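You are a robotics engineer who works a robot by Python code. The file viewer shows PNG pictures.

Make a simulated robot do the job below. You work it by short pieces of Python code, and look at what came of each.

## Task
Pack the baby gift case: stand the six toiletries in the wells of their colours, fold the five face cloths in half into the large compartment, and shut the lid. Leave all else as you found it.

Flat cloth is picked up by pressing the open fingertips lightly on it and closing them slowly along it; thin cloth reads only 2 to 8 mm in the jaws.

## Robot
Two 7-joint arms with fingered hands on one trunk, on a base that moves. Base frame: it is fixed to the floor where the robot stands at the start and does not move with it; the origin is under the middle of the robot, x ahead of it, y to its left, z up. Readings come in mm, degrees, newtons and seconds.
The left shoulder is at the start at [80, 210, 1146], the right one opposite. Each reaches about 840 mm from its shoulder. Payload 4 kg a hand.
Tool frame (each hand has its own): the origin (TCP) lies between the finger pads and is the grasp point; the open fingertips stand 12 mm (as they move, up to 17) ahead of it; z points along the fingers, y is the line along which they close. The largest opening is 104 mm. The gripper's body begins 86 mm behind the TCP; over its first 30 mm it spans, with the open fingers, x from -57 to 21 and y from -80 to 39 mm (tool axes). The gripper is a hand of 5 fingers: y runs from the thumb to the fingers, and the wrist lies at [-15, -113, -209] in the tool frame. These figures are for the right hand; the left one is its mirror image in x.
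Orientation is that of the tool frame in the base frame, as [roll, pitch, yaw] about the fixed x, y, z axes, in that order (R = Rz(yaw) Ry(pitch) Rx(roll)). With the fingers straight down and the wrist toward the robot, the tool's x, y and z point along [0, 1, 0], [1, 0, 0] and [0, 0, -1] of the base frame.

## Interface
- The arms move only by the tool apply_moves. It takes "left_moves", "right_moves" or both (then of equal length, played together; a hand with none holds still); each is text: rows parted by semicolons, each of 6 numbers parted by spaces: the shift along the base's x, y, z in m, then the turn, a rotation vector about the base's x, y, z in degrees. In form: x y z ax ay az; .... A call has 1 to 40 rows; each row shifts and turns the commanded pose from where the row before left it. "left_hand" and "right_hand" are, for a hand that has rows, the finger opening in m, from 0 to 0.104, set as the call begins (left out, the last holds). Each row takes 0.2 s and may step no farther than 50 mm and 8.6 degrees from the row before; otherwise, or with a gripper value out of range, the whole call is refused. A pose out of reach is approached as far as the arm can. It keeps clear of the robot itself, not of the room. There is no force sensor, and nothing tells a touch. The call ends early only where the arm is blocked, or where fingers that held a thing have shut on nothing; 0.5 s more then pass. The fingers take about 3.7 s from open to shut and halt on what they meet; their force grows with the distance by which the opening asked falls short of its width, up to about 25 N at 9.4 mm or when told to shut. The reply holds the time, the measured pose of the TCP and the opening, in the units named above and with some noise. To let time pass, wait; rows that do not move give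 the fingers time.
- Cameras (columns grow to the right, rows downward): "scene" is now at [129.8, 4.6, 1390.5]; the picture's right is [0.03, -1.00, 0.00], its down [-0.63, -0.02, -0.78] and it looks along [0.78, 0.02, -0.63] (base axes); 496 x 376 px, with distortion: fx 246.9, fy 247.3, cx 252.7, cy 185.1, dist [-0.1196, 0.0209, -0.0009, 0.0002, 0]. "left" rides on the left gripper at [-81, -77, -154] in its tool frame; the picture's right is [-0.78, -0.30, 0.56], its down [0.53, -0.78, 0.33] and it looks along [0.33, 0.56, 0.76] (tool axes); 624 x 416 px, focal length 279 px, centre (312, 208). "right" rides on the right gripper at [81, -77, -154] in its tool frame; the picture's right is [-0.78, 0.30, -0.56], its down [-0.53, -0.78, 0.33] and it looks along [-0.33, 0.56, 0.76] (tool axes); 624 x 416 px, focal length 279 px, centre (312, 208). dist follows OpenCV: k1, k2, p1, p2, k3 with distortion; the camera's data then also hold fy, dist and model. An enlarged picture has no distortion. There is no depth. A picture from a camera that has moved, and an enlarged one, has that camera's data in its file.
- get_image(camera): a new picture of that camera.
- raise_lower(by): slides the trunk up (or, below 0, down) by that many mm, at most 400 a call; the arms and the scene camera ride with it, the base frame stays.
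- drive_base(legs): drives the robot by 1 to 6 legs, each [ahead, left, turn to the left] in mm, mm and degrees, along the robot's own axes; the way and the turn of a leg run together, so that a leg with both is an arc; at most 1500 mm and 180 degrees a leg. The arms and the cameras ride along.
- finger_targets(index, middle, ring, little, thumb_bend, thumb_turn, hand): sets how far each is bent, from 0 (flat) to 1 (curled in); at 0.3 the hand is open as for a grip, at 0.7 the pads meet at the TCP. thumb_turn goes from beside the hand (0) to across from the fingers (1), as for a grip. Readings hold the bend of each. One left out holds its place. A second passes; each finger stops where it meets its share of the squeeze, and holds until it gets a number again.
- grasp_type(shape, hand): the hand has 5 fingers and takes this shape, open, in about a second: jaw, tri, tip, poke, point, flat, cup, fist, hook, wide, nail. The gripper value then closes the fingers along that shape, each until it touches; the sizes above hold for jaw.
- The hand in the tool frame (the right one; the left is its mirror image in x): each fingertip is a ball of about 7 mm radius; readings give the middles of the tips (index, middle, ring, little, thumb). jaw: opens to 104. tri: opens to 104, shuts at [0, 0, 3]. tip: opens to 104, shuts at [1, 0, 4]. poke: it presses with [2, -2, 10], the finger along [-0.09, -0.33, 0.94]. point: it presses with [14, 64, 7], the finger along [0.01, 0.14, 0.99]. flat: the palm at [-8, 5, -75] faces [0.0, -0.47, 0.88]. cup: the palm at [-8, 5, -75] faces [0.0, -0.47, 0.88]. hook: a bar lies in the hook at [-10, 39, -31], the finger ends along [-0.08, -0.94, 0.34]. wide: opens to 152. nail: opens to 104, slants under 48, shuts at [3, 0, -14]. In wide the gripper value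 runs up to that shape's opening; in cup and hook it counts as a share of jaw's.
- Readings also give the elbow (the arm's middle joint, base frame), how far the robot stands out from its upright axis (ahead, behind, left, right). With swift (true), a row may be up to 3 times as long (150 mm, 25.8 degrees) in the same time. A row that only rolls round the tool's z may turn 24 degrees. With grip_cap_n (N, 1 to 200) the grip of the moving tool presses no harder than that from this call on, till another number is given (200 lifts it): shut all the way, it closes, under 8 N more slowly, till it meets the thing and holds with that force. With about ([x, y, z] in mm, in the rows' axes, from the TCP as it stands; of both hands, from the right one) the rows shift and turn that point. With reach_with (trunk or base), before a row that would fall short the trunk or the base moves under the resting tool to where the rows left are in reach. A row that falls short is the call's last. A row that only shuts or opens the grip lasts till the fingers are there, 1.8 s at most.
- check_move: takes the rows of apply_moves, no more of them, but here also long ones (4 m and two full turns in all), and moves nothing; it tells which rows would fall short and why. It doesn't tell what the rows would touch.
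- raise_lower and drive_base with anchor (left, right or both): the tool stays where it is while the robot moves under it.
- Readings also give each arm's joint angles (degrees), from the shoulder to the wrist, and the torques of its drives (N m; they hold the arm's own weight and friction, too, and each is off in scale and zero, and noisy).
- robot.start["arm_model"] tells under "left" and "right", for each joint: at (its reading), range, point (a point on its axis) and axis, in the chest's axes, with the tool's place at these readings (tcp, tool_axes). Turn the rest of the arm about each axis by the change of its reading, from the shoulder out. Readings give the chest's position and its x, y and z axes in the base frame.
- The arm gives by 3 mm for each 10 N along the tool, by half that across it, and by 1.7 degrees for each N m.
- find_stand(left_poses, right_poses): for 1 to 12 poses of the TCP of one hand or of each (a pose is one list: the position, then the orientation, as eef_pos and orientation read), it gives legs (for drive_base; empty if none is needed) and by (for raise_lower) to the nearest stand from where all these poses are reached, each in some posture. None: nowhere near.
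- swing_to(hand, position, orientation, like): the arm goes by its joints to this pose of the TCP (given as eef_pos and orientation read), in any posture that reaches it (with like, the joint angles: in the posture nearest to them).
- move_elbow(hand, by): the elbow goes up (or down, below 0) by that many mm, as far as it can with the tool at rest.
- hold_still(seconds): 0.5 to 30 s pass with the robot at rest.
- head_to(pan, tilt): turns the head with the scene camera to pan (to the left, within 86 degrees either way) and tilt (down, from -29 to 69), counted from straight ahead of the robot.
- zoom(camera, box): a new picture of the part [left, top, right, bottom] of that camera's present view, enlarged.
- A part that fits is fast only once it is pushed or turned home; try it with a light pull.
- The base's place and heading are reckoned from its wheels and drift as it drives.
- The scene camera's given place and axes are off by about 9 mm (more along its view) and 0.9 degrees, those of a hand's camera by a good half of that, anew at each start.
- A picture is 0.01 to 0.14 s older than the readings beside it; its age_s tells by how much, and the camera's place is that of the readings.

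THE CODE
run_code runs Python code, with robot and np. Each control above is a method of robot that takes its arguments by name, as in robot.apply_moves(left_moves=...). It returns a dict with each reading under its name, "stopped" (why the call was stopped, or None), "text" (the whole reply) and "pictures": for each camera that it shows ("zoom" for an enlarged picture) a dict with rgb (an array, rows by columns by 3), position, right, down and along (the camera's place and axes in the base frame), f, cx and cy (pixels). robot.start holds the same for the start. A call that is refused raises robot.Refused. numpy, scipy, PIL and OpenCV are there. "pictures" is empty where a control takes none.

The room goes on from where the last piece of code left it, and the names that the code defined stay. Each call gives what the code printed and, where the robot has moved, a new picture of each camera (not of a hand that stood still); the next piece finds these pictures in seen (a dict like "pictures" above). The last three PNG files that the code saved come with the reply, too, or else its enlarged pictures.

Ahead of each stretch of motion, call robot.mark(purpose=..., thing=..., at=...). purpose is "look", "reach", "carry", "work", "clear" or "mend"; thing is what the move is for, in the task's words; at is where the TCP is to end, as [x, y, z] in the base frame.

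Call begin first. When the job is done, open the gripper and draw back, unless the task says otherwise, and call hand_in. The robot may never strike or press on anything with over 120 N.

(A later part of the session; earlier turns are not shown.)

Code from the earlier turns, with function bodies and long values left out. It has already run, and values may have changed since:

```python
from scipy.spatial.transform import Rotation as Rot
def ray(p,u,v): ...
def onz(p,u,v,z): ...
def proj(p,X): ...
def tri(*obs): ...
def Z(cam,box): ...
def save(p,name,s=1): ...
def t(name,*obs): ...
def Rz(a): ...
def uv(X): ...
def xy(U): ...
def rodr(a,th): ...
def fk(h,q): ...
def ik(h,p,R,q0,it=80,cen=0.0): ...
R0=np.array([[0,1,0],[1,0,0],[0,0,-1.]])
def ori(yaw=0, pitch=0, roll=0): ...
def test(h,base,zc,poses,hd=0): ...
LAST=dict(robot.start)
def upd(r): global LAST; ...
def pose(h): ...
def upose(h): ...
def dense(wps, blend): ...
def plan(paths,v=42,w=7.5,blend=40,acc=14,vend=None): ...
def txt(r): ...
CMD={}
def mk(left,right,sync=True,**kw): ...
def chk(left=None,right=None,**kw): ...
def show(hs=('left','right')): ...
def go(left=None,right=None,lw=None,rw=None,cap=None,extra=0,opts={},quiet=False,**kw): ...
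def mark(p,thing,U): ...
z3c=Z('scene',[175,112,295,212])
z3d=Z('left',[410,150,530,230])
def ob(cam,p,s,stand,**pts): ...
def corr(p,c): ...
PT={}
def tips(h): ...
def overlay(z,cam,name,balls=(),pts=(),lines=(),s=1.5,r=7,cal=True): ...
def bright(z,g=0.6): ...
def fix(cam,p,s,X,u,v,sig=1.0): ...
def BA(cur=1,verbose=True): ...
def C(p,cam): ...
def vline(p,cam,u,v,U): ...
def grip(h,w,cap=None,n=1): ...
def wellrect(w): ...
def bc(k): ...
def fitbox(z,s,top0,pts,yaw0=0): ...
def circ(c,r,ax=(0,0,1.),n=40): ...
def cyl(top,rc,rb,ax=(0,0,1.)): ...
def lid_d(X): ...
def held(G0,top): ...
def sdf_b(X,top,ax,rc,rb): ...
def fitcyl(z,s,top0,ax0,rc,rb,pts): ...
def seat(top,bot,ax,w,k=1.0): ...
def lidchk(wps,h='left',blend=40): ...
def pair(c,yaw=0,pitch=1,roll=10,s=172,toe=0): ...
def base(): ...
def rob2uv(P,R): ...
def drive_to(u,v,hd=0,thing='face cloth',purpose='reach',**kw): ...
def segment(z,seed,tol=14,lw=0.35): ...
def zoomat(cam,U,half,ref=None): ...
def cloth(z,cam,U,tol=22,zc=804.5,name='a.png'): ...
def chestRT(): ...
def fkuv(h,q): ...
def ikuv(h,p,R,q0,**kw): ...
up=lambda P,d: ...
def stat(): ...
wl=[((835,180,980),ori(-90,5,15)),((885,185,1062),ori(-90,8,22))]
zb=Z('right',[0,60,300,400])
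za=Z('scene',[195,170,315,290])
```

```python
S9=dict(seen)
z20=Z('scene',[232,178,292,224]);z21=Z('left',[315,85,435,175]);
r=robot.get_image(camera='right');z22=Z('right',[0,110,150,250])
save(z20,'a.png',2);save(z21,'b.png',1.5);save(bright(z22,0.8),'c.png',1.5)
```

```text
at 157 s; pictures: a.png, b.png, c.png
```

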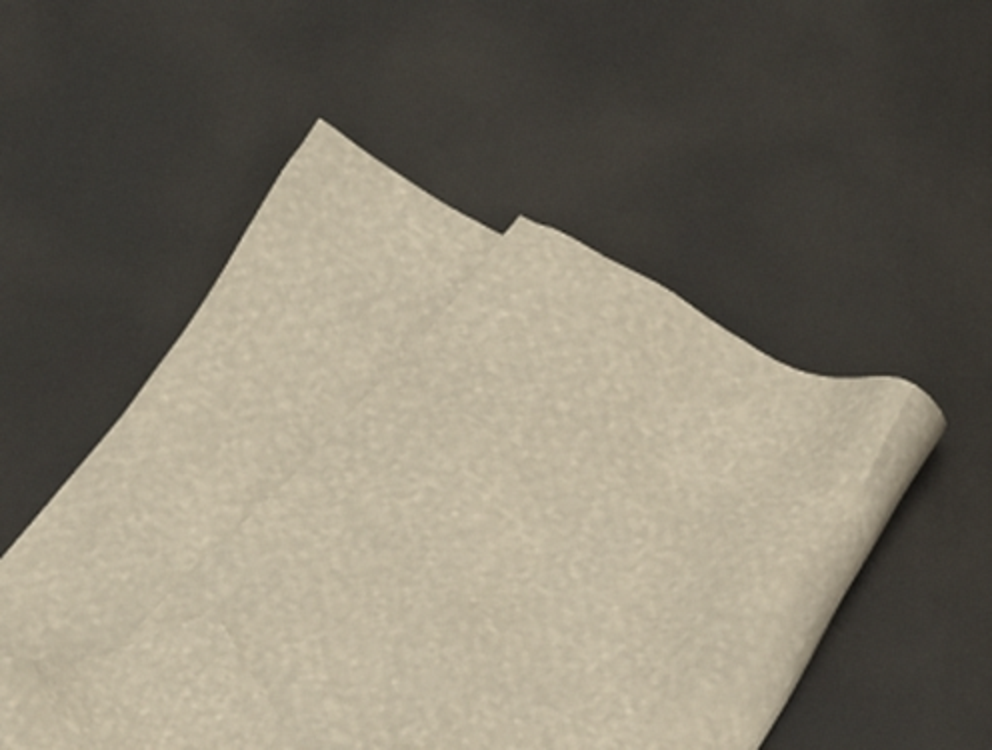

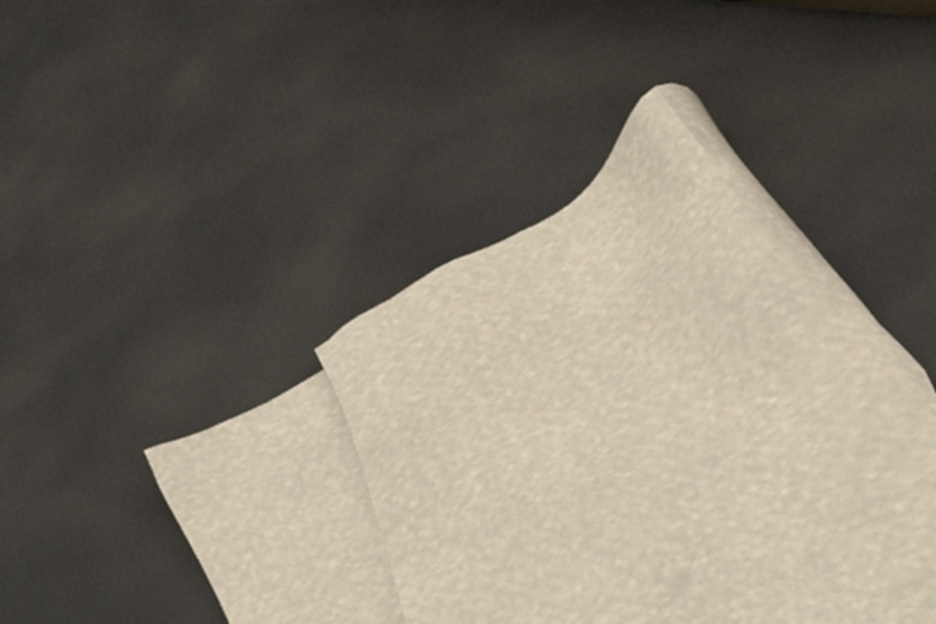

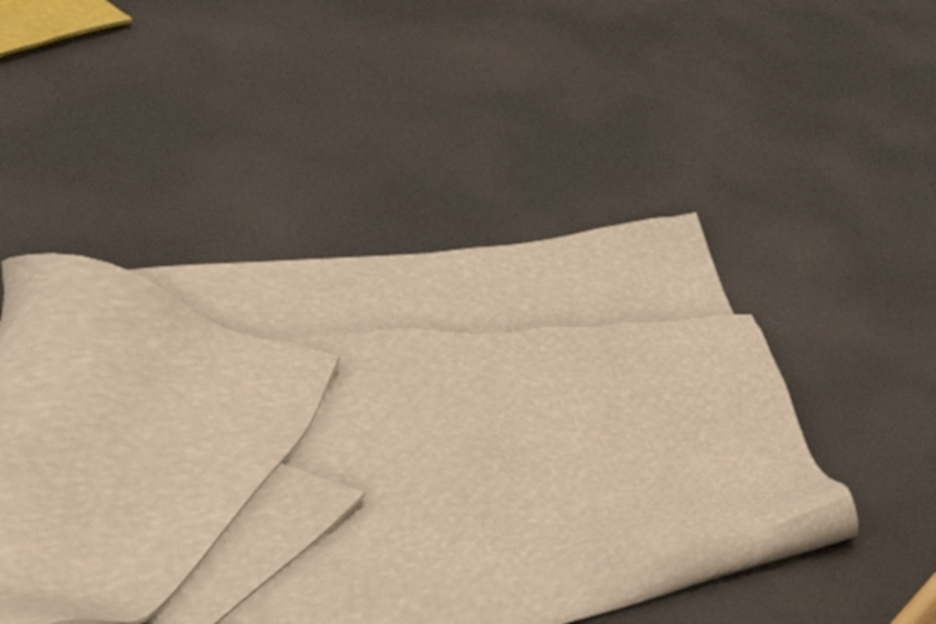

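```python
def T3(*o):
    X,e=tri(*[(C(z,c),u/s,v/s) for z,c,s,u,v in o]);return uv(X),e
print('A',T3((z20,'scene',2,320,118),(z21,'left',1.5,144,451),(z22,'right',1.5,696,212)))
print('B',T3((z20,'scene',2,520,215),(z21,'left',1.5,315,349),(z22,'right',1.5,753,315)))
print('D',T3((za,'scene',2,437,281),(z22,'right',1.5,339,357)))
print('C',T3((za,'scene',2,513,328),(z22,'right',1.5,364,493)))
print('foldtop',T3((z20,'scene',2,915,384),(z21,'left',1.5,665,84),(z22,'right',1.5,847,488)))
for n,(u,v) in dict(E=(305,326),near=(485,541),fold_mid=(622,360),AE=(400,210)).items():print(n,uv(onz(C(za,'scene'),u/2,v/2,805)))
```

```text
A (array([828.4, 188.9, 805.4]), [1.6, 1.0, 0.7])
B (array([806.7, 149. , 801.5]), [1.2, 0.7, 0.6])
D (array([710.6, 205.4, 809.7]), [0.3, 0.3])
C (array([682.7, 169. , 810.6]), [0.7, 0.7])
foldtop (array([752.6,  78.3, 820. ]), [1.7, 1.5, 1.7])
E [689.  268.7 805. ]
near [581.9 183.7 805. ]
fold_mid [668.8 117.9 805. ]
AE [754.8 224.5 805. ]
at 157 s; pictures: none, as the robot has not moved
```

```python
RB=ori(-30,0.8,0);gB=np.array([763,148,813.6])
wr=[((690,60,985),ori(-10,8,5)),(gB+[0,0,60],RB),(gB,RB)]
chk(right=wr)
mark('mend','white face cloth (take its top corner to open it out)',gB)
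go(right=wr,rw=46,vend=5,extra=2)
def st1(h):print(h,'cmd-z %.1f'%CMD[h][0][2],'z %.1f'%pose(h)[0][2],'w',LAST[h+'_width'],'tips z',tips(h)[[0,1,4],2].round(1),LAST[h+'_fingertips'],'tq',LAST[h+'_joint torques'])
st1('right')
go(right=[(gB,RB)],rw=0,cap=200,extra=9,sync=False,quiet=True);st1('right')
za=Z('left',[300,70,450,190]);save(bright(za,0.8),'a.png',1.5)
zb=Z('right',[200,190,380,330]);save(bright(zb,0.8),'b.png',1.5)
```

```text
11 rows: every row is in reach
right fingertips at the last pose, as now bent (base frame): [[687.0, 424.0, 810.0], [685.0, 406.0, 810.0], [643.0, 396.0, 869.0], [640.0, 384.0, 875.0], [621.0, 424.0, 810.0]]
right uvz [762.6 148.2 813.8] z [0.01, -0.01, -1.0] y [0.87, -0.5, 0.02] w 45.8 q [4.0, 39.0, -60.0, 75.0, -5.0, -90.0, 81.0] elb [482. -50. 976.]
right cmd-z 813.6 z 813.8 w 45.8 tips z [809.7 810.1 810.8] [[8.7, 29.9, 4.5], [-9.0, 30.1, 4.2], [-25.2, -6.8, -55.7], [-37.0, -8.1, -62.3], [-0.3, -31.2, 2.5]] tq [-0.26, 10.79, 2.73, 5.16, -0.57, -0.27, 0.02]
right cmd-z 813.6 z 814.1 w 0.0 tips z [810.8 809.  811.1] [[8.4, 0.0, 3.3], [-8.6, 2.9, 5.2], [-25.6, -3.2, -64.9], [-37.7, -5.4, -69.4], [-1.7, -8.9, 2.9]] tq [0.12, 10.41, 2.79, 5.0, -0.61, -0.2, 0.04]
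at 164 s; pictures: scene, right, a.png, b.png
```

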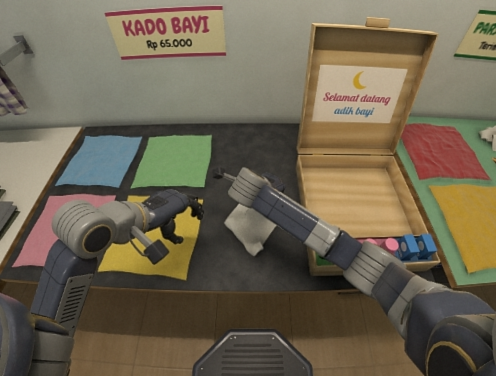

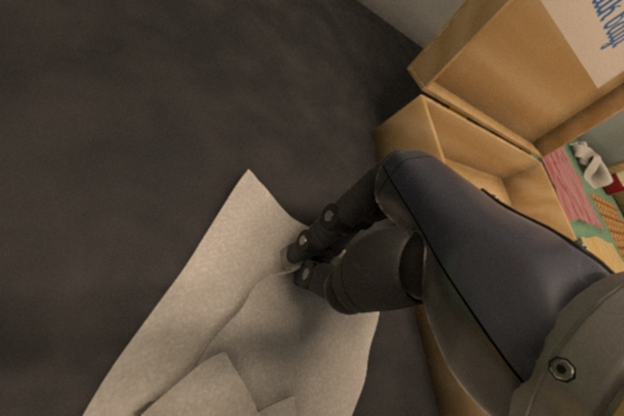

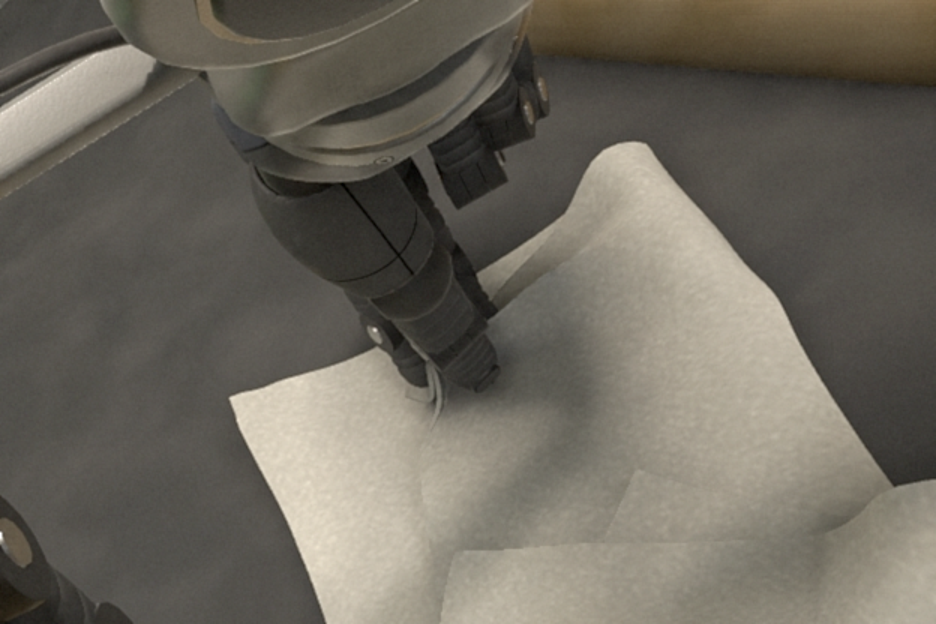

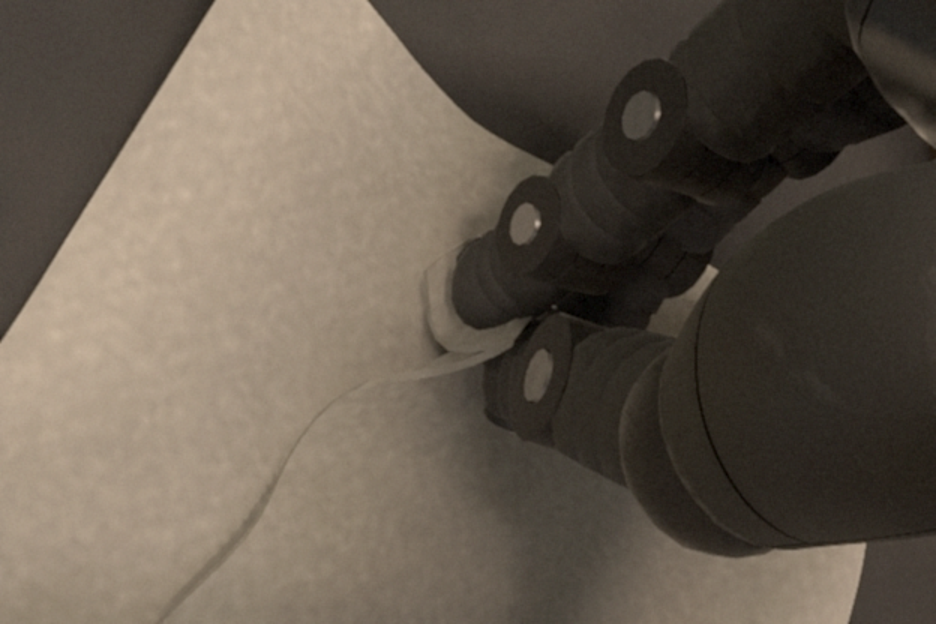

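```python
mark('mend','white face cloth (open it out)',(745,105,880))
go(right=[(gB+[-3,-10,35],RB),((748,112,875),ori(-15,3,6))],v=14,acc=7,extra=1);st1('right')
za=Z('left',[290,40,500,240]);save(bright(za,0.9),'a.png',1.5)
```

```text
right uvz [748.5 111.9 874.5] z [0.08, 0.09, -0.99] y [0.96, -0.26, 0.05] w 0.0 q [24.0, 32.0, -64.0, 97.0, -1.0, -84.0, 60.0] elb [ 435. -101.  958.]
right cmd-z 875.0 z 874.5 w 0.0 tips z [872.1 868.6 871. ] [[8.4, 0.0, 3.3], [-8.6, 2.9, 5.2], [-25.6, -3.2, -64.9], [-37.7, -5.4, -69.4], [-1.7, -8.9, 2.9]] tq [0.07, 8.47, 3.25, 5.74, -0.74, 0.11, -0.01]
at 166 s; pictures: scene, right, a.png
```

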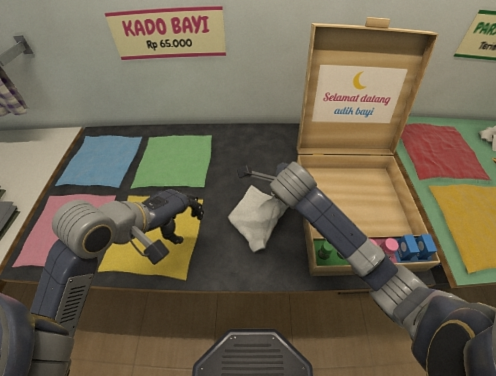

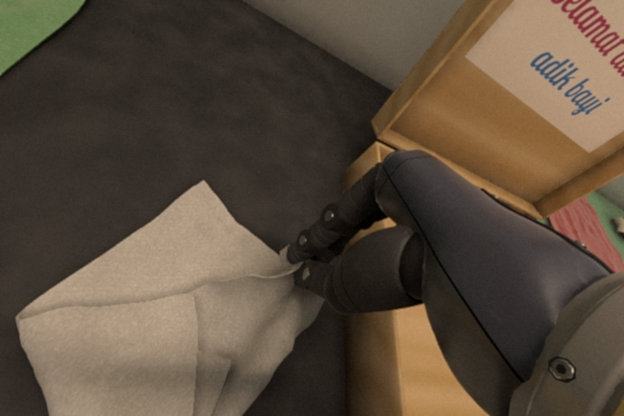

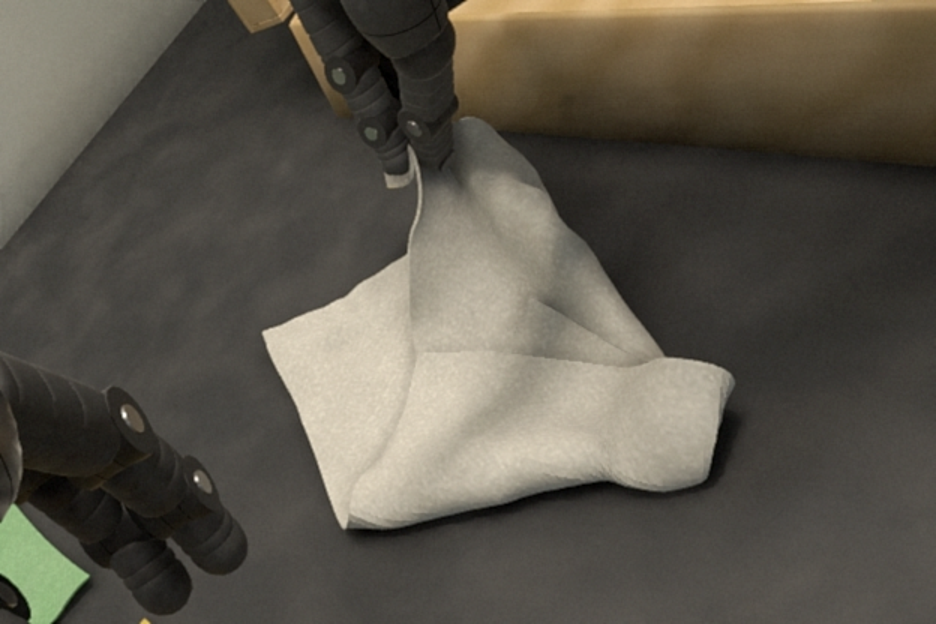

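```python
RA=ori(-45,0.8,0)
wr=[((765,70,905),ori(10,4,8)),((770,50,915),ori(30,5,8))]
wl=[((700,290,930),ori(-40,5,-3)),((775,205,880),RA)]
chk(left=wl,right=wr)
mark('mend','white face cloth (take its second corner)',(785,183,813))
go(left=wl,right=wr,lw=46,v=28,extra=1)
za=Z('left',[230,150,470,370]);save(bright(za,0.9),'a.png',1.5)
zb=Z('right',[60,130,330,390]);save(bright(zb,0.9),'b.png',1.5)
```

```text
9 rows: every row is in reach
left fingertips at the last pose, as now bent (base frame): [[670.0, 455.0, 876.0], [677.0, 472.0, 876.0], [647.0, 502.0, 936.0], [650.0, 513.0, 942.0], [614.0, 489.0, 876.0]]
right fingertips at the last pose, as now bent (base frame): [[690.0, 337.0, 913.0], [706.0, 328.0, 909.0], [718.0, 302.0, 975.0], [727.0, 293.0, 978.0], [693.0, 323.0, 911.0]]
left uvz [774.5 204.7 879.4] z [0.01, -0.01, -1.0] y [0.71, -0.71, 0.02] w 46.2 q [27.0, 51.0, -70.0, 83.0, 48.0, -62.0, 0.0] elb [ 504.  518. 1022.]
right uvz [770.3  49.6 915. ] z [0.01, 0.17, -0.98] y [0.87, 0.49, 0.09] w 0.0 q [46.0, 43.0, -62.0, 92.0, 51.0, -69.0, -4.0] elb [ 426. -175.  990.]
at 169 s; pictures: scene, right, left, a.png, b.png
```

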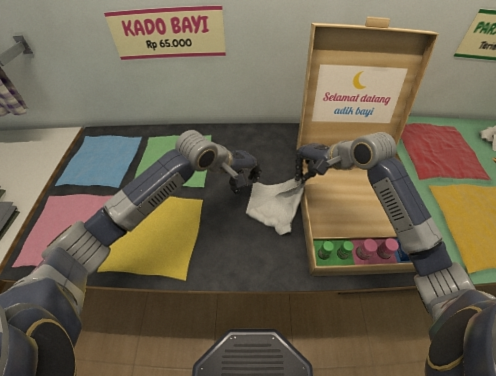

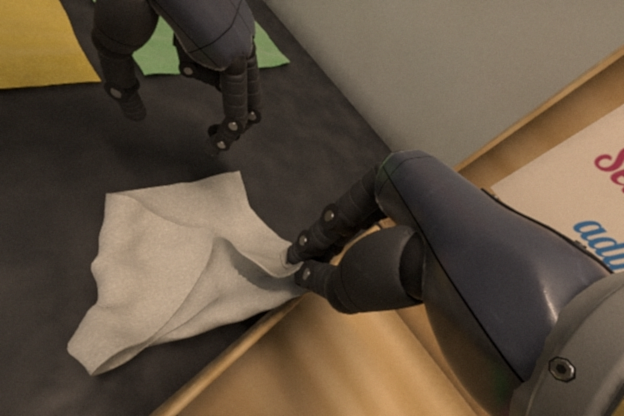

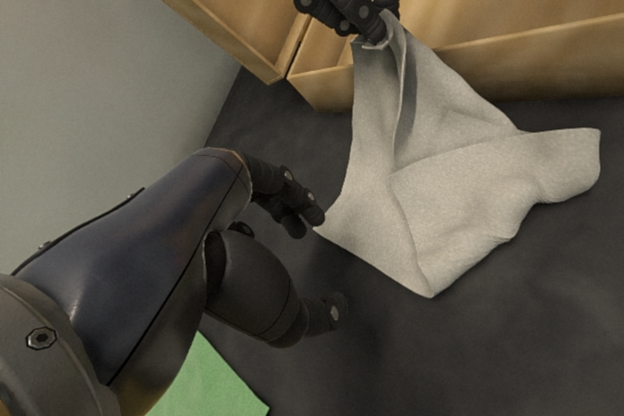

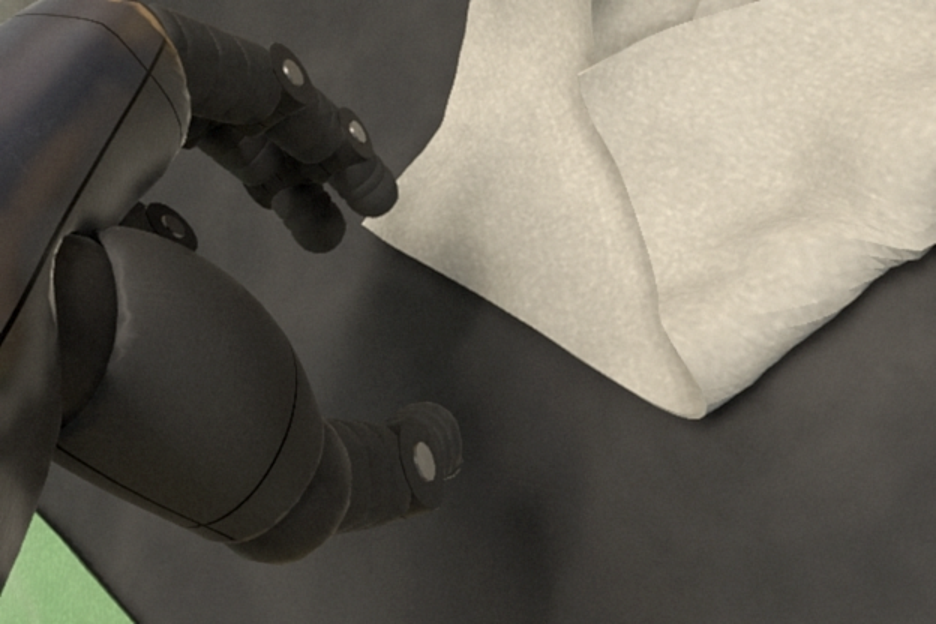

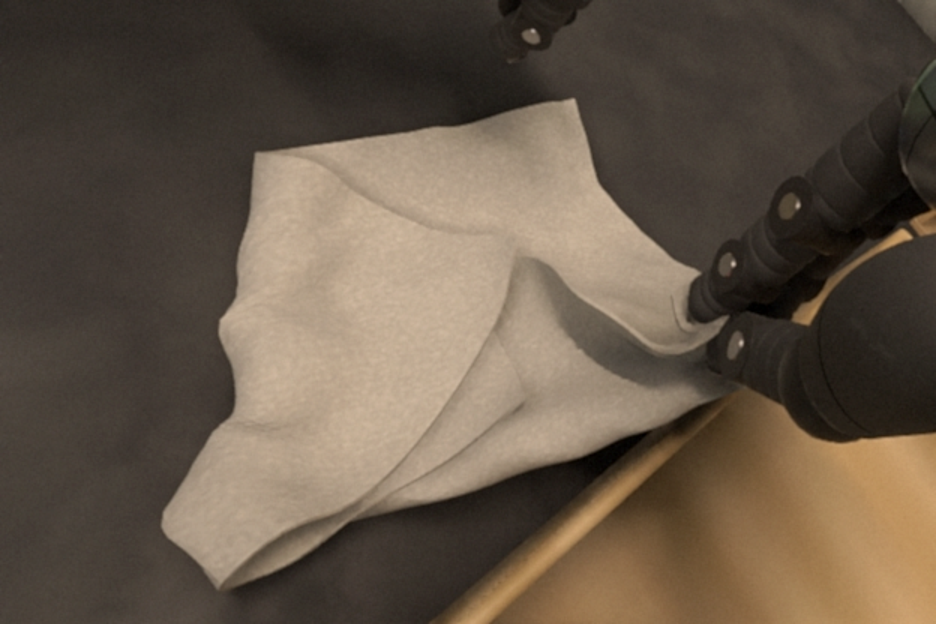

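```python
A,e=T3((za,'left',1.5,362,223),(zb,'right',1.5,575,98));print(A,e)
E=uv(onz(C(za,'left'),560/1.5,345/1.5,804));Bd=T3((za,'left',1.5,442,120),(zb,'right',1.5,598,183));print(E,Bd)
t_=(E-A)[:2];t_/=np.linalg.norm(t_);n_=np.array([-t_[1],t_[0]]);print(t_,n_,np.degrees(np.arctan2(-t_[1],-t_[0])))
yawA=np.degrees(np.arctan2(-t_[1],-t_[0]))-12
gA=np.r_[A[:2]+39*t_+25*n_,812.3];RA=ori(yawA,0.8,0);print(gA,yawA)
go(left=[(gA+[0,0,30],RA),(gA,RA)],v=22,vend=5,extra=1);st1('left')
go(left=[(gA,RA)],lw=0,cap=200,extra=9,sync=False,quiet=True);st1('left')
zb=Z('right',[130,110,310,260]);save(bright(zb,0.9),'b.png',1.5)
```

```text
[839.8 177.6 812.8] [0.1, 0.1]
[760.7 195.6 804. ] (array([822.2, 135. , 812. ]), [0.3, 0.3])
[-1.   0.2] [-0.2 -1. ] -12.824006956601256
[796.2 161.9 812.3] -24.824006956601256
left uvz [796.9 161.  813. ] z [0.01, -0.01, -1.0] y [0.91, -0.42, 0.01] w 46.2 q [13.0, 47.0, -70.0, 70.0, 25.0, -56.0, 30.0] elb [ 514.  463. 1006.]
left cmd-z 812.3 z 813.0 w 46.2 tips z [809.5 809.4 809.1] [[-9.1, 30.8, 3.9], [9.0, 29.6, 3.9], [24.7, -7.1, -54.8], [36.1, -7.8, -60.6], [0.1, -31.1, 3.6]] tq [0.8, 9.51, 5.22, 3.44, -0.21, 0.66, 0.03]
left cmd-z 812.3 z 813.1 w 0.0 tips z [810.2 810.7 811. ] [[-7.6, -2.3, 2.9], [9.2, -4.2, 2.3], [24.8, -3.2, -65.5], [37.0, -5.6, -70.4], [-1.0, -10.7, 2.0]] tq [0.96, 9.83, 5.44, 2.63, -0.57, 0.8, 0.05]
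at 175 s; pictures: scene, left, b.png
```

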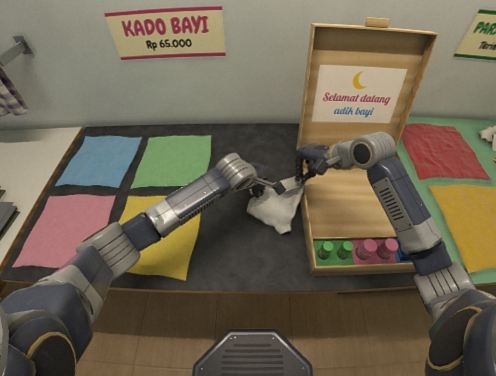

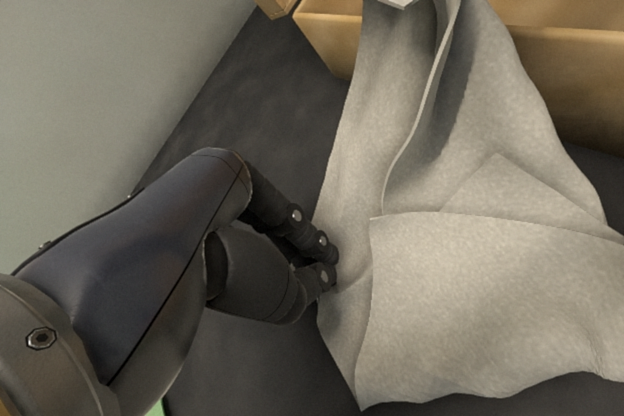

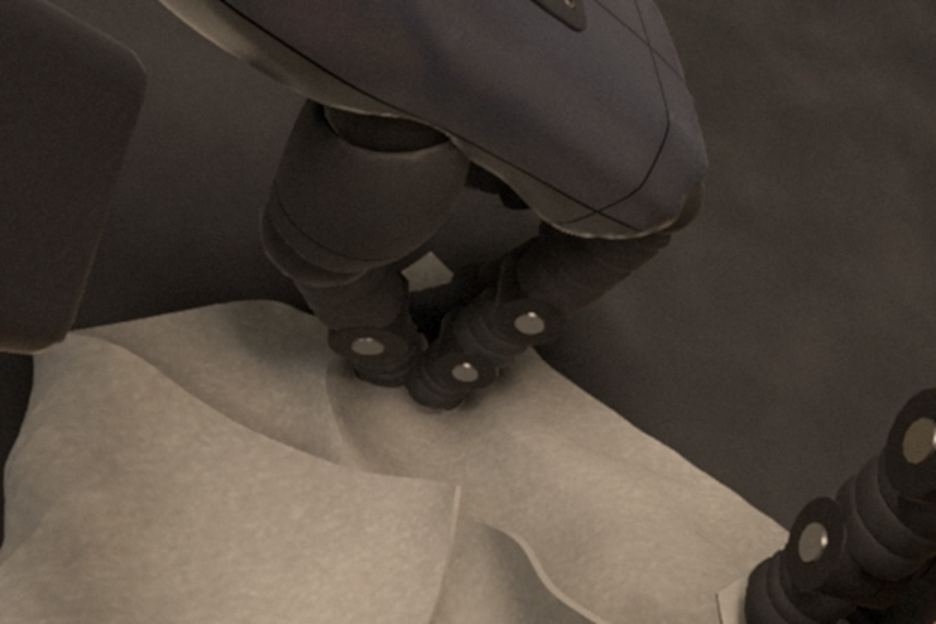

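```python
go(left=[(gA+[0,12,30],RA),(gA+[-10,35,60],ori(-22,3,-4))],v=14,acc=7,extra=1);st1('left')
zb=Z('right',[60,20,330,300]);save(bright(zb,0.9),'b.png',1.5)
```

```text
left uvz [786.3 196.4 871.2] z [0.02, -0.08, -1.0] y [0.93, -0.37, 0.05] w 0.0 q [23.0, 46.0, -69.0, 84.0, 27.0, -64.0, 30.0] elb [ 496.  497. 1003.]
left cmd-z 872.3 z 871.2 w 0.0 tips z [868.7 868.1 868.7] [[-7.6, -2.3, 2.9], [9.2, -4.2, 2.3], [24.8, -3.2, -65.5], [37.0, -5.6, -70.4], [-1.0, -10.7, 2.0]] tq [0.89, 9.74, 6.28, 3.07, -0.29, 0.84, 0.02]
at 177 s; pictures: scene, left, b.png
```

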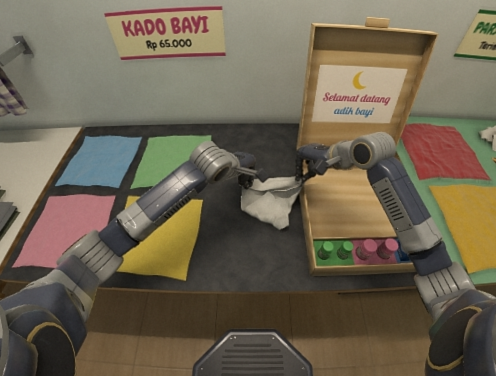

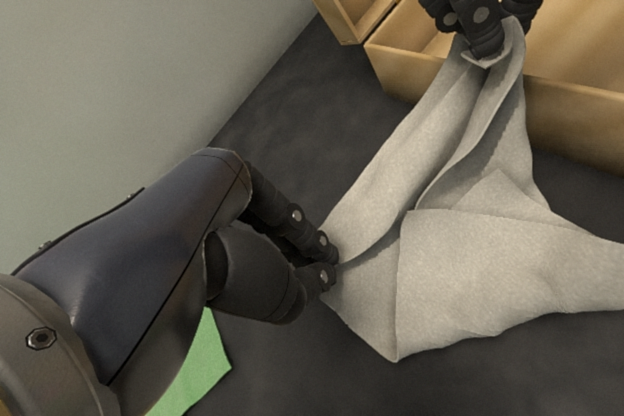

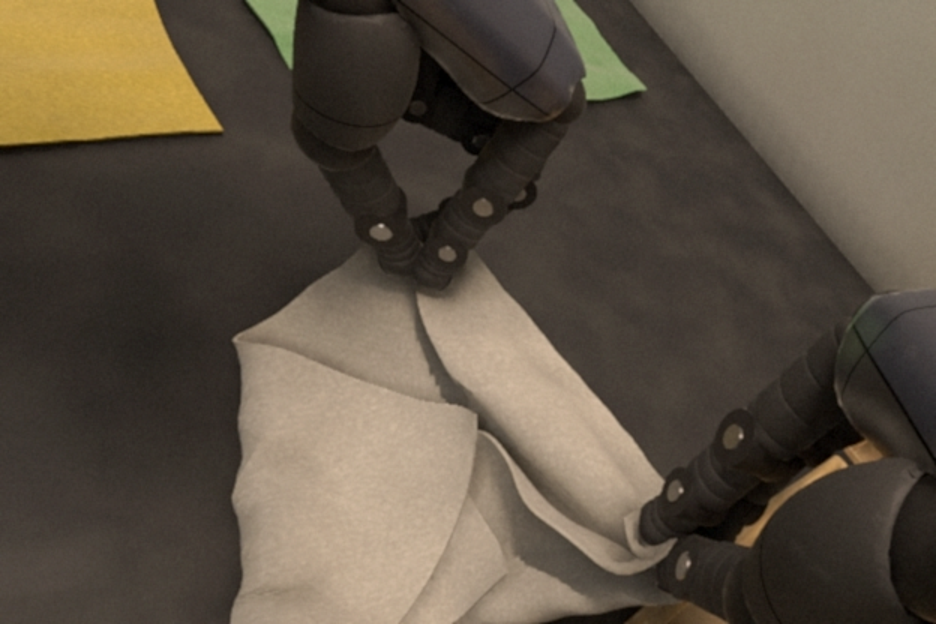

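```python
def lean(yaw,fwd=0,side=0):
    # hand yawed, then leaned forward (fingers toward the wall) and sideways (fingers to the left) in table axes
    return Rot.from_euler('x',side,degrees=True).as_matrix()@Rot.from_euler('y',-fwd,degrees=True).as_matrix()@Rz(yaw)@R0
wl=[((770,235,960),lean(-25,8,-6)),((750,262,1080),lean(-28,22,-8))]
wr=[((768,62,975),lean(55,8,8)),((750,78,1080),lean(80,22,10))]
chk(left=wl,right=wr)
go(left=wl,right=wr,v=24,w=6,acc=8,extra=3);stat()
za=Z('scene',[170,90,340,270]);save(bright(za,0.9),'a.png',1.5)
```

```text
10 rows: every row is in reach
left fingertips at the last pose, as now bent (base frame): [[599.0, 513.0, 1076.0], [598.0, 530.0, 1077.0], [572.0, 545.0, 1140.0], [569.0, 557.0, 1145.0], [591.0, 521.0, 1074.0]]
right fingertips at the last pose, as now bent (base frame): [[660.0, 350.0, 1074.0], [677.0, 356.0, 1079.0], [673.0, 331.0, 1147.0], [683.0, 330.0, 1155.0], [672.0, 344.0, 1076.0]]
left uvz [ 750.6  262.6 1079.8] z [0.37, -0.13, -0.92] y [0.82, -0.41, 0.39] w 0.0 q [39.0, 55.0, -61.0, 117.0, 33.0, -76.0, 26.0] elb [ 487.  562. 1037.]
right uvz [ 749.5   79.  1080. ] z [0.37, 0.17, -0.91] y [0.16, 0.96, 0.24] w 0.0 q [44.0, 62.0, -52.0, 98.0, 83.0, -77.0, -46.0] elb [ 478. -212. 1063.]
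left cmd-z 1080.0 z 1079.8 w 0.0 tips z [1075.9 1076.5 1074.9] tq [1.7, 7.95, 6.02, 1.19, -0.95, 0.78, -0.04]
right cmd-z 1080.0 z 1080.0 w 0.0 tips z [1074.2 1079.2 1076.4] tq [1.54, 11.22, 5.17, 2.8, -0.02, 0.38, 0.01]
at 181 s; pictures: scene, right, left, a.png
```

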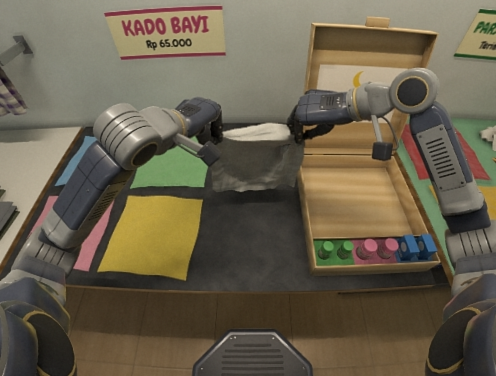

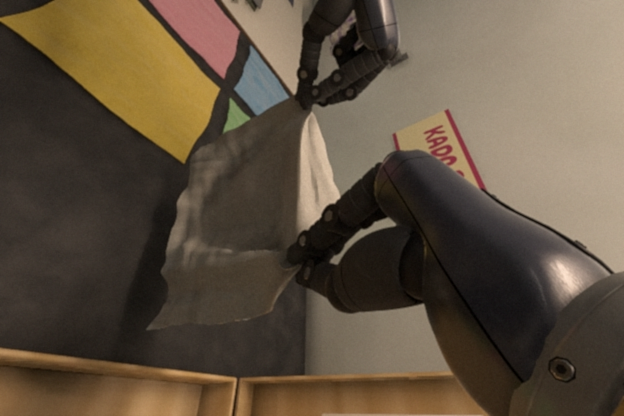

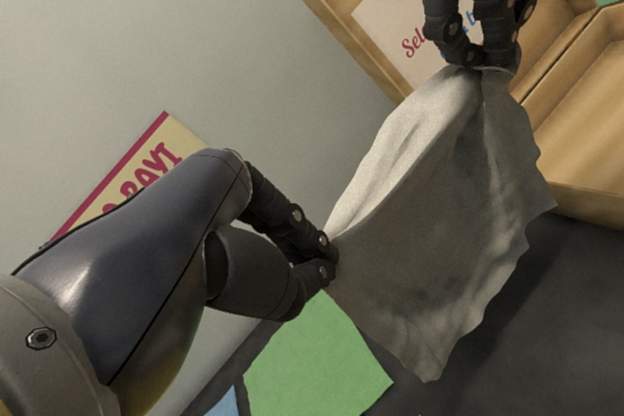

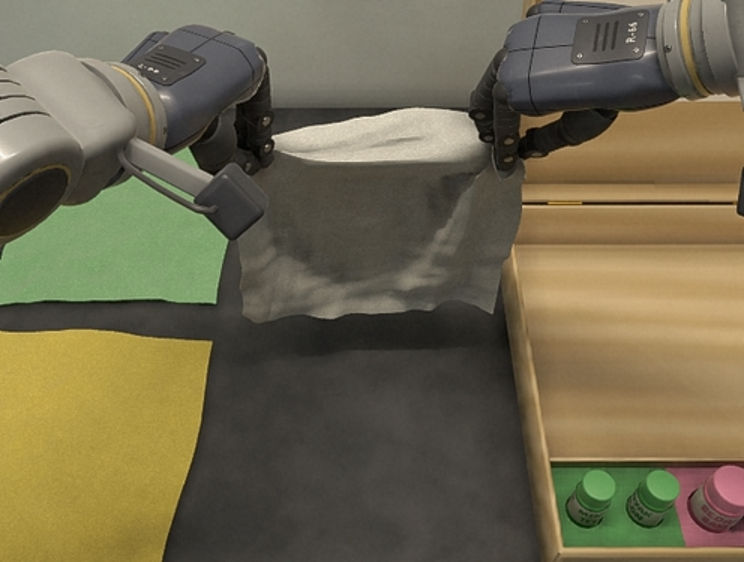

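```python
sl,sr=seen['left'],seen['right']
print('botR',T3((za,'scene',1.5,492,314),(sl,'left',1,557,205),(sr,'right',1,146,329)))
print('botL',T3((za,'scene',1.5,256,323),(sl,'left',1,425,382)))
print('strip far edge',T3((za,'scene',1.5,420,108),(sl,'left',1,395,108)))
for n,(u,v,z) in dict(floorFL=(772,498,0),).items():
    print(n,T3((z3c,'scene',2,775,497),(z3d,'left',1.5,695,412)))
zc_=Z('scene',[290,145,440,275]);save(zc_,'a.png',2)
```

```text
botR (array([764.1,  62.4, 869.9]), [5.4, 4.7, 1.7])
botL (array([782.4, 298.8, 826. ]), [5.9, 5.9])
strip far edge (array([ 781. ,  141.2, 1092.8]), [0.5, 0.5])
floorFL (array([898.2,  18.3, 813.9]), [5.3, 5.3])
at 183 s; pictures: a.png
```

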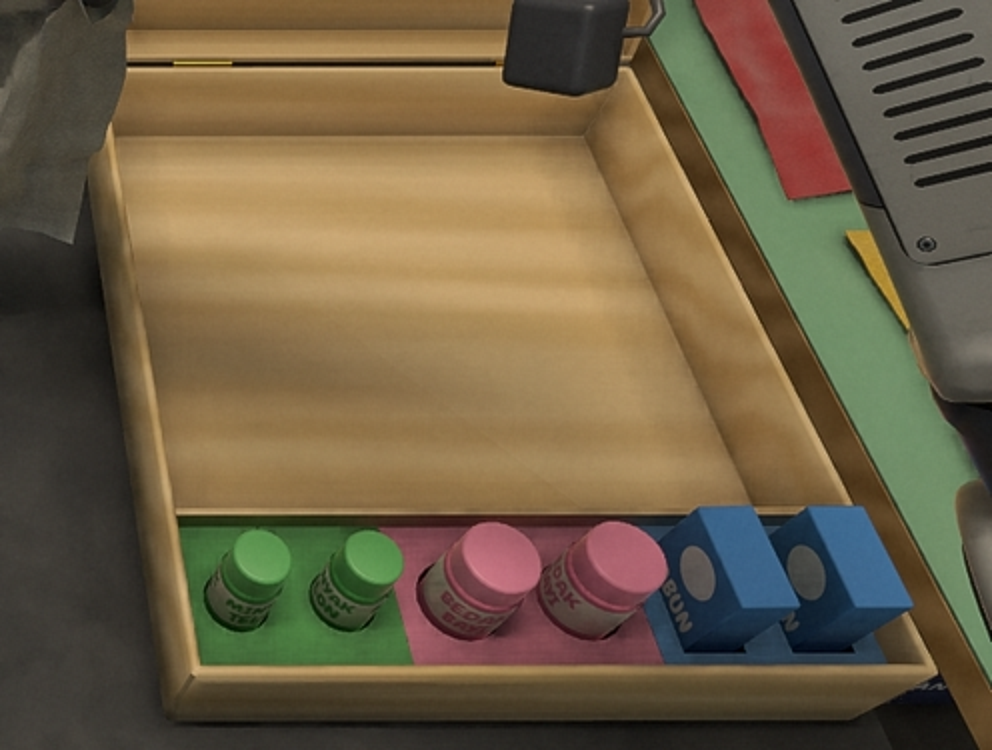

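```python
o,d=ray(C(zc_,'scene'),350/2,135/2);o=uv(o);d=uv(d);print('floor at back wall',o+d*(900-o[0])/d[0])
for n,(u,v,z) in dict(FRfloor=(585,134,808),NLin=(201,665,865),NRin=(912,664,865),FRout=(636,68,865),FRin=(617,76,865),divL=(178,510,855)).items():print(n,uv(onz(C(zc_,'scene'),u/2,v/2,z)))
wl=[((765,262,1112),lean(-28,22,-8))];wr=[((765,78,1112),lean(80,22,10))]
mark('carry','white face cloth to the large compartment',(800,-38,1112))
go(left=wl,right=wr,v=20,acc=10,quiet=True)
drive_to(228,-108,0,'white face cloth to the large compartment','carry')
show();za=Z('scene',[170,80,350,290]);save(bright(za,0.9),'a.png',1.5)
```

```text
floor at back wall [ 900.  -141.   805.8]
FRfloor [ 896.7 -291.6  808. ]
NLin [536.6  31.4 865. ]
NRin [ 532.9 -282.5  865. ]
FRout [ 899.8 -298.9  865. ]
FRin [ 893.2 -284.8  865. ]
divL [615.5  26.7 855. ]
base (array([227.6, -97.1,   0. ]), 0.6000000000000014) None
left uvz [ 764.6  -17.6 1112.7] z [0.38, -0.12, -0.92] y [0.82, -0.41, 0.39] w 0.0 q [35.0, 62.0, -56.0, 113.0, 38.0, -78.0, 26.0] elb [ 506.  276. 1063.]
right uvz [ 769.3 -200.8 1112.1] z [0.37, 0.17, -0.91] y [0.14, 0.96, 0.24] w 0.0 q [40.0, 67.0, -49.0, 93.0, 85.0, -78.0, -46.0] elb [ 509. -493. 1089.]
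at 188 s; pictures: scene, right, left, a.png
```

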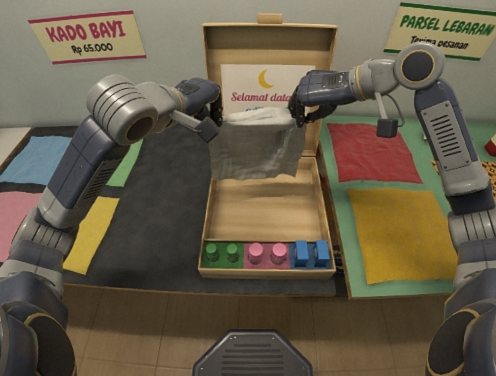

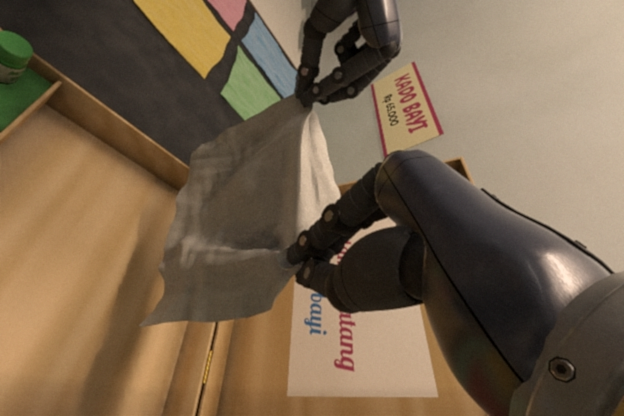

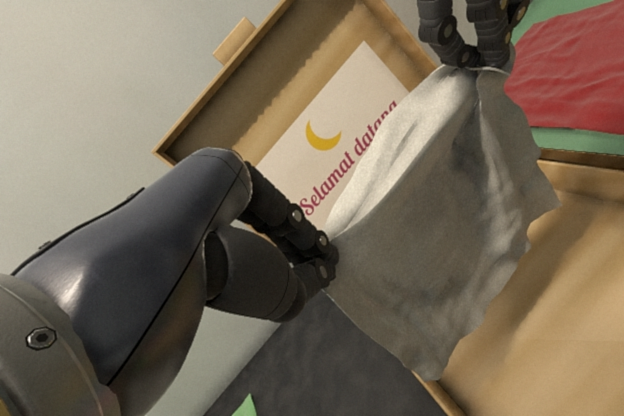

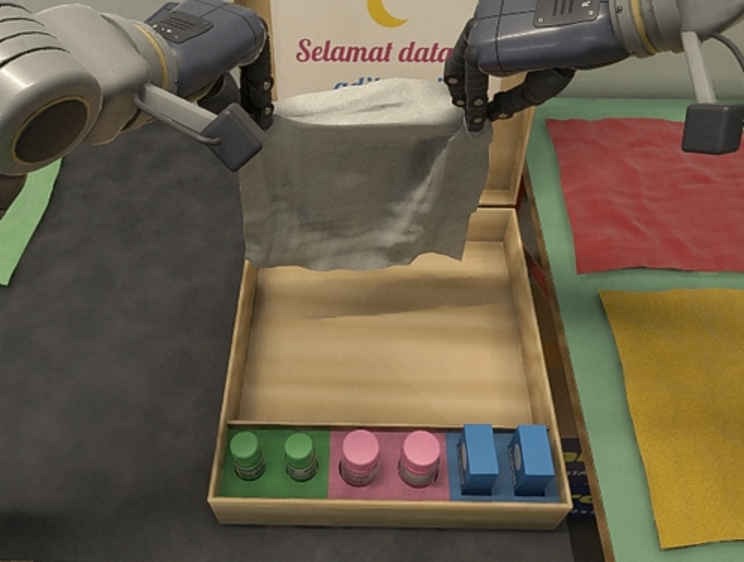

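```python
def caseoverlay(z,cam,name,DC=np.zeros(3),s=1.5,extra=()):
    rim=[xy(np.array(p)+DC) for p in[(535,30,865),(534,-285,865),(898,-287,865),(900,28,865),(535,30,865)]]
    L=[circ(np.array([PT[k][0],PT[k][1],894.3])+DC,r) for k,r in(('wG1',13),('wG2',13),('wP1',17),('wP2',17))]
    overlay(z,cam,name,lines=[np.array(rim)]+L+list(extra),s=s)
zc_=Z('scene',[190,150,345,285]);caseoverlay(zc_,'scene','a.png',s=2)
zl=Z('left',[370,170,600,400]);zr=Z('right',[110,120,330,350]);save(bright(zl,0.8),'b.png',1.5);save(bright(zr,0.8),'c.png',1.5)
```

```text
at 188 s; pictures: a.png, b.png, c.png
```

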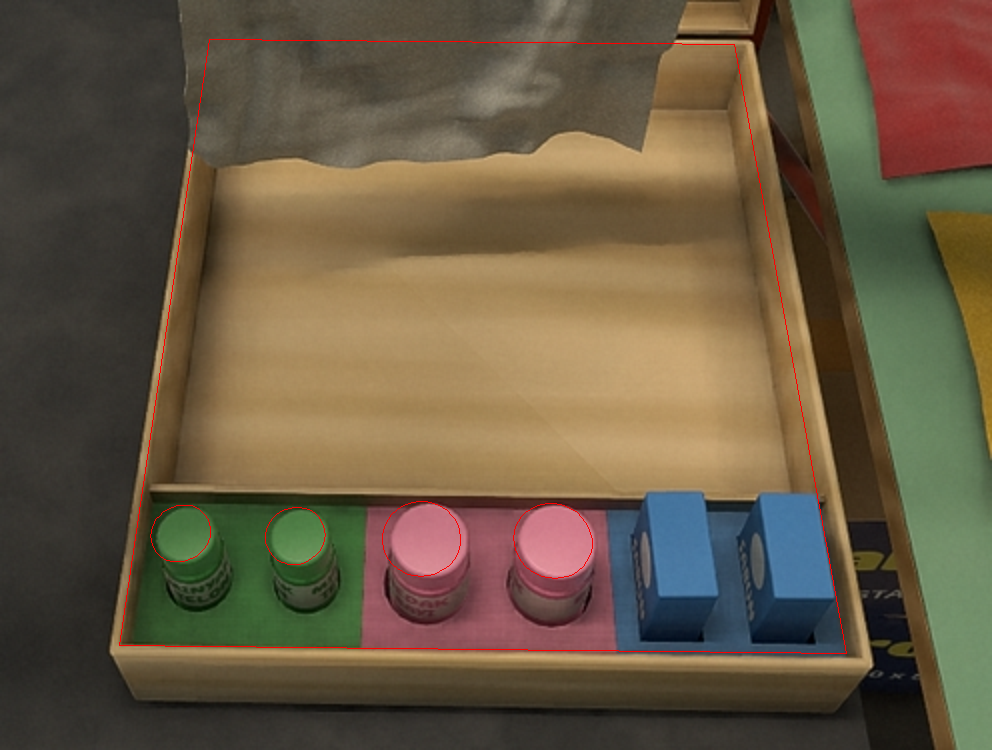

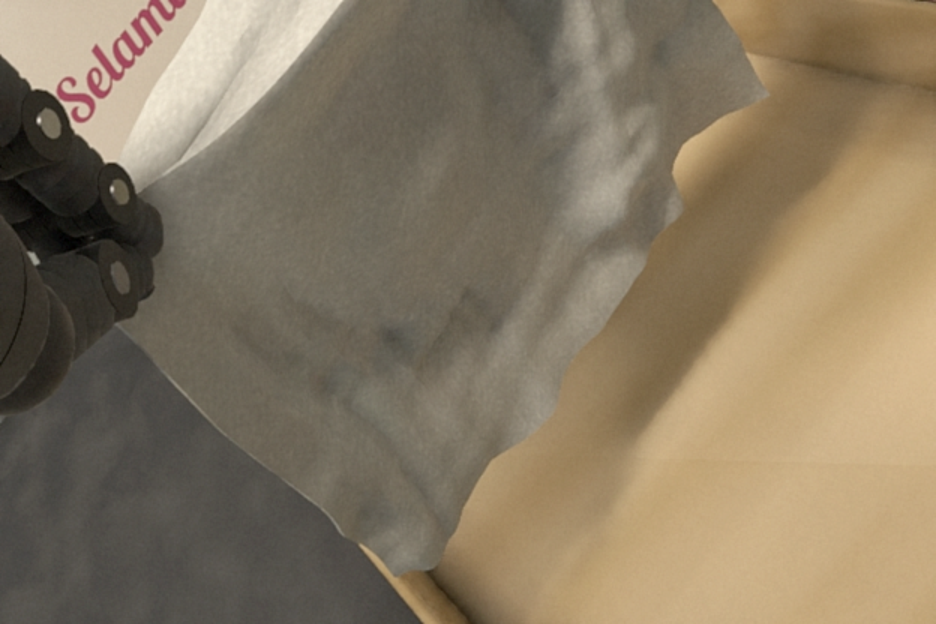

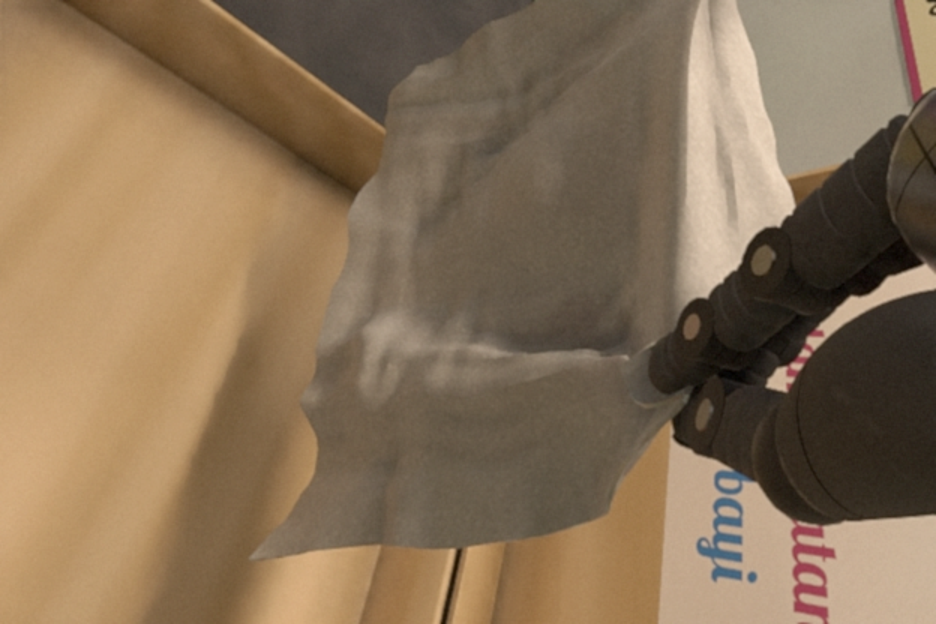

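```python
print('botR',T3((zc_,'scene',2,641,154),(zl,'left',1.5,767,95),(zr,'right',1.5,250,559)))
print('botL',T3((zc_,'scene',2,189,150),(zl,'left',1.5,397,576)))
print('botL2',T3((zc_,'scene',2,213,168),(zl,'left',1.5,437,568),(zr,'right',1.5,392,90)))
print('dip',T3((zc_,'scene',2,577,131),(zl,'left',1.5,678,152),(zr,'right',1.5,316,455)))
VC=-130
def hp(u,z,fwd,sp=184,vc=VC):
    return ((u,vc+sp/2,z),lean(-28,fwd,-8)),((u,vc-sp/2,z),lean(80,fwd,10))
path=[hp(835,1075,22),hp(835,1025,20),hp(780,975,16),hp(735,915,12)]
chk(left=[a for a,b in path],right=[b for a,b in path]);lidchk([a for a,b in path]);lidchk([b for a,b in path],'right')
```

```text
botR (array([ 779.5, -214.7,  905.4]), [0.3, 1.6, 1.6])
botL (array([762.3,  16.4, 927.9]), [0.3, 0.3])
botL2 (array([758.1,   5.1, 917.8]), [0.7, 1.0, 1.6])
dip (array([ 785.2, -177.5,  916.1]), [2.9, 2.8, 2.5])
9 rows: every row is in reach
left fingertips at the last pose, as now bent (base frame): [[694.0, 229.0, 912.0], [694.0, 246.0, 912.0], [679.0, 265.0, 977.0], [677.0, 278.0, 981.0], [689.0, 235.0, 911.0]]
right fingertips at the last pose, as now bent (base frame): [[756.0, 65.0, 910.0], [773.0, 73.0, 913.0], [781.0, 52.0, 981.0], [792.0, 52.0, 988.0], [768.0, 61.0, 911.0]]
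lid clearance 72 at [ 833.9  -38.  1040. ]
lid clearance 78 at [ 833.9 -222.  1040. ]
at 188 s; pictures: scene
```

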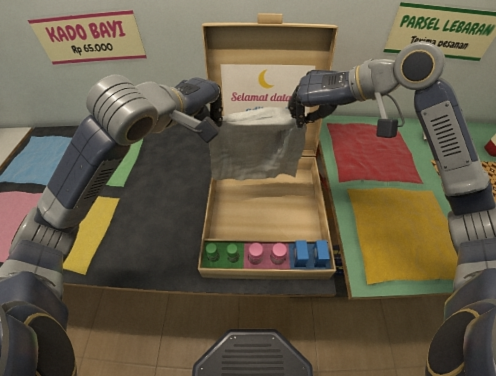

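```python
VC=-138
path=[hp(868,1060,22,vc=VC),hp(865,1012,20,vc=VC),hp(810,955,16,vc=VC),hp(752,897,12,vc=VC)]
chk(left=[a for a,b in path],right=[b for a,b in path]);lidchk([a for a,b in path]);lidchk([b for a,b in path],'right')
mark('work','white face cloth (lay its first half in the large compartment)',path[-1][0][0])
go(left=[a for a,b in path],right=[b for a,b in path],v=20,acc=7,blend=25,extra=1)
zc_=Z('scene',[190,130,345,265]);save(zc_,'a.png',2)
```

```text
10 rows: every row is in reach
left fingertips at the last pose, as now bent (base frame): [[713.0, 228.0, 894.0], [713.0, 245.0, 894.0], [697.0, 264.0, 959.0], [695.0, 277.0, 963.0], [708.0, 234.0, 893.0]]
right fingertips at the last pose, as now bent (base frame): [[775.0, 64.0, 892.0], [791.0, 72.0, 895.0], [799.0, 51.0, 963.0], [810.0, 50.0, 970.0], [786.0, 60.0, 893.0]]
lid clearance 39 at [ 865.5  -46.  1028.7]
lid clearance 45 at [ 865.5 -230.  1028.7]
left uvz [751.8 -45.1 897.2] z [0.21, -0.14, -0.97] y [0.86, -0.44, 0.25] w 0.0 q [43.0, 33.0, -75.0, 102.0, 23.0, -58.0, 16.0] elb [408. 237. 962.]
right uvz [ 751.9 -228.2  896.8] z [0.21, 0.17, -0.96] y [0.17, 0.96, 0.21] w 0.0 q [49.0, 43.0, -61.0, 84.0, 78.0, -74.0, -67.0] elb [ 427. -465.  989.]
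at 192 s; pictures: scene, right, left, a.png
```

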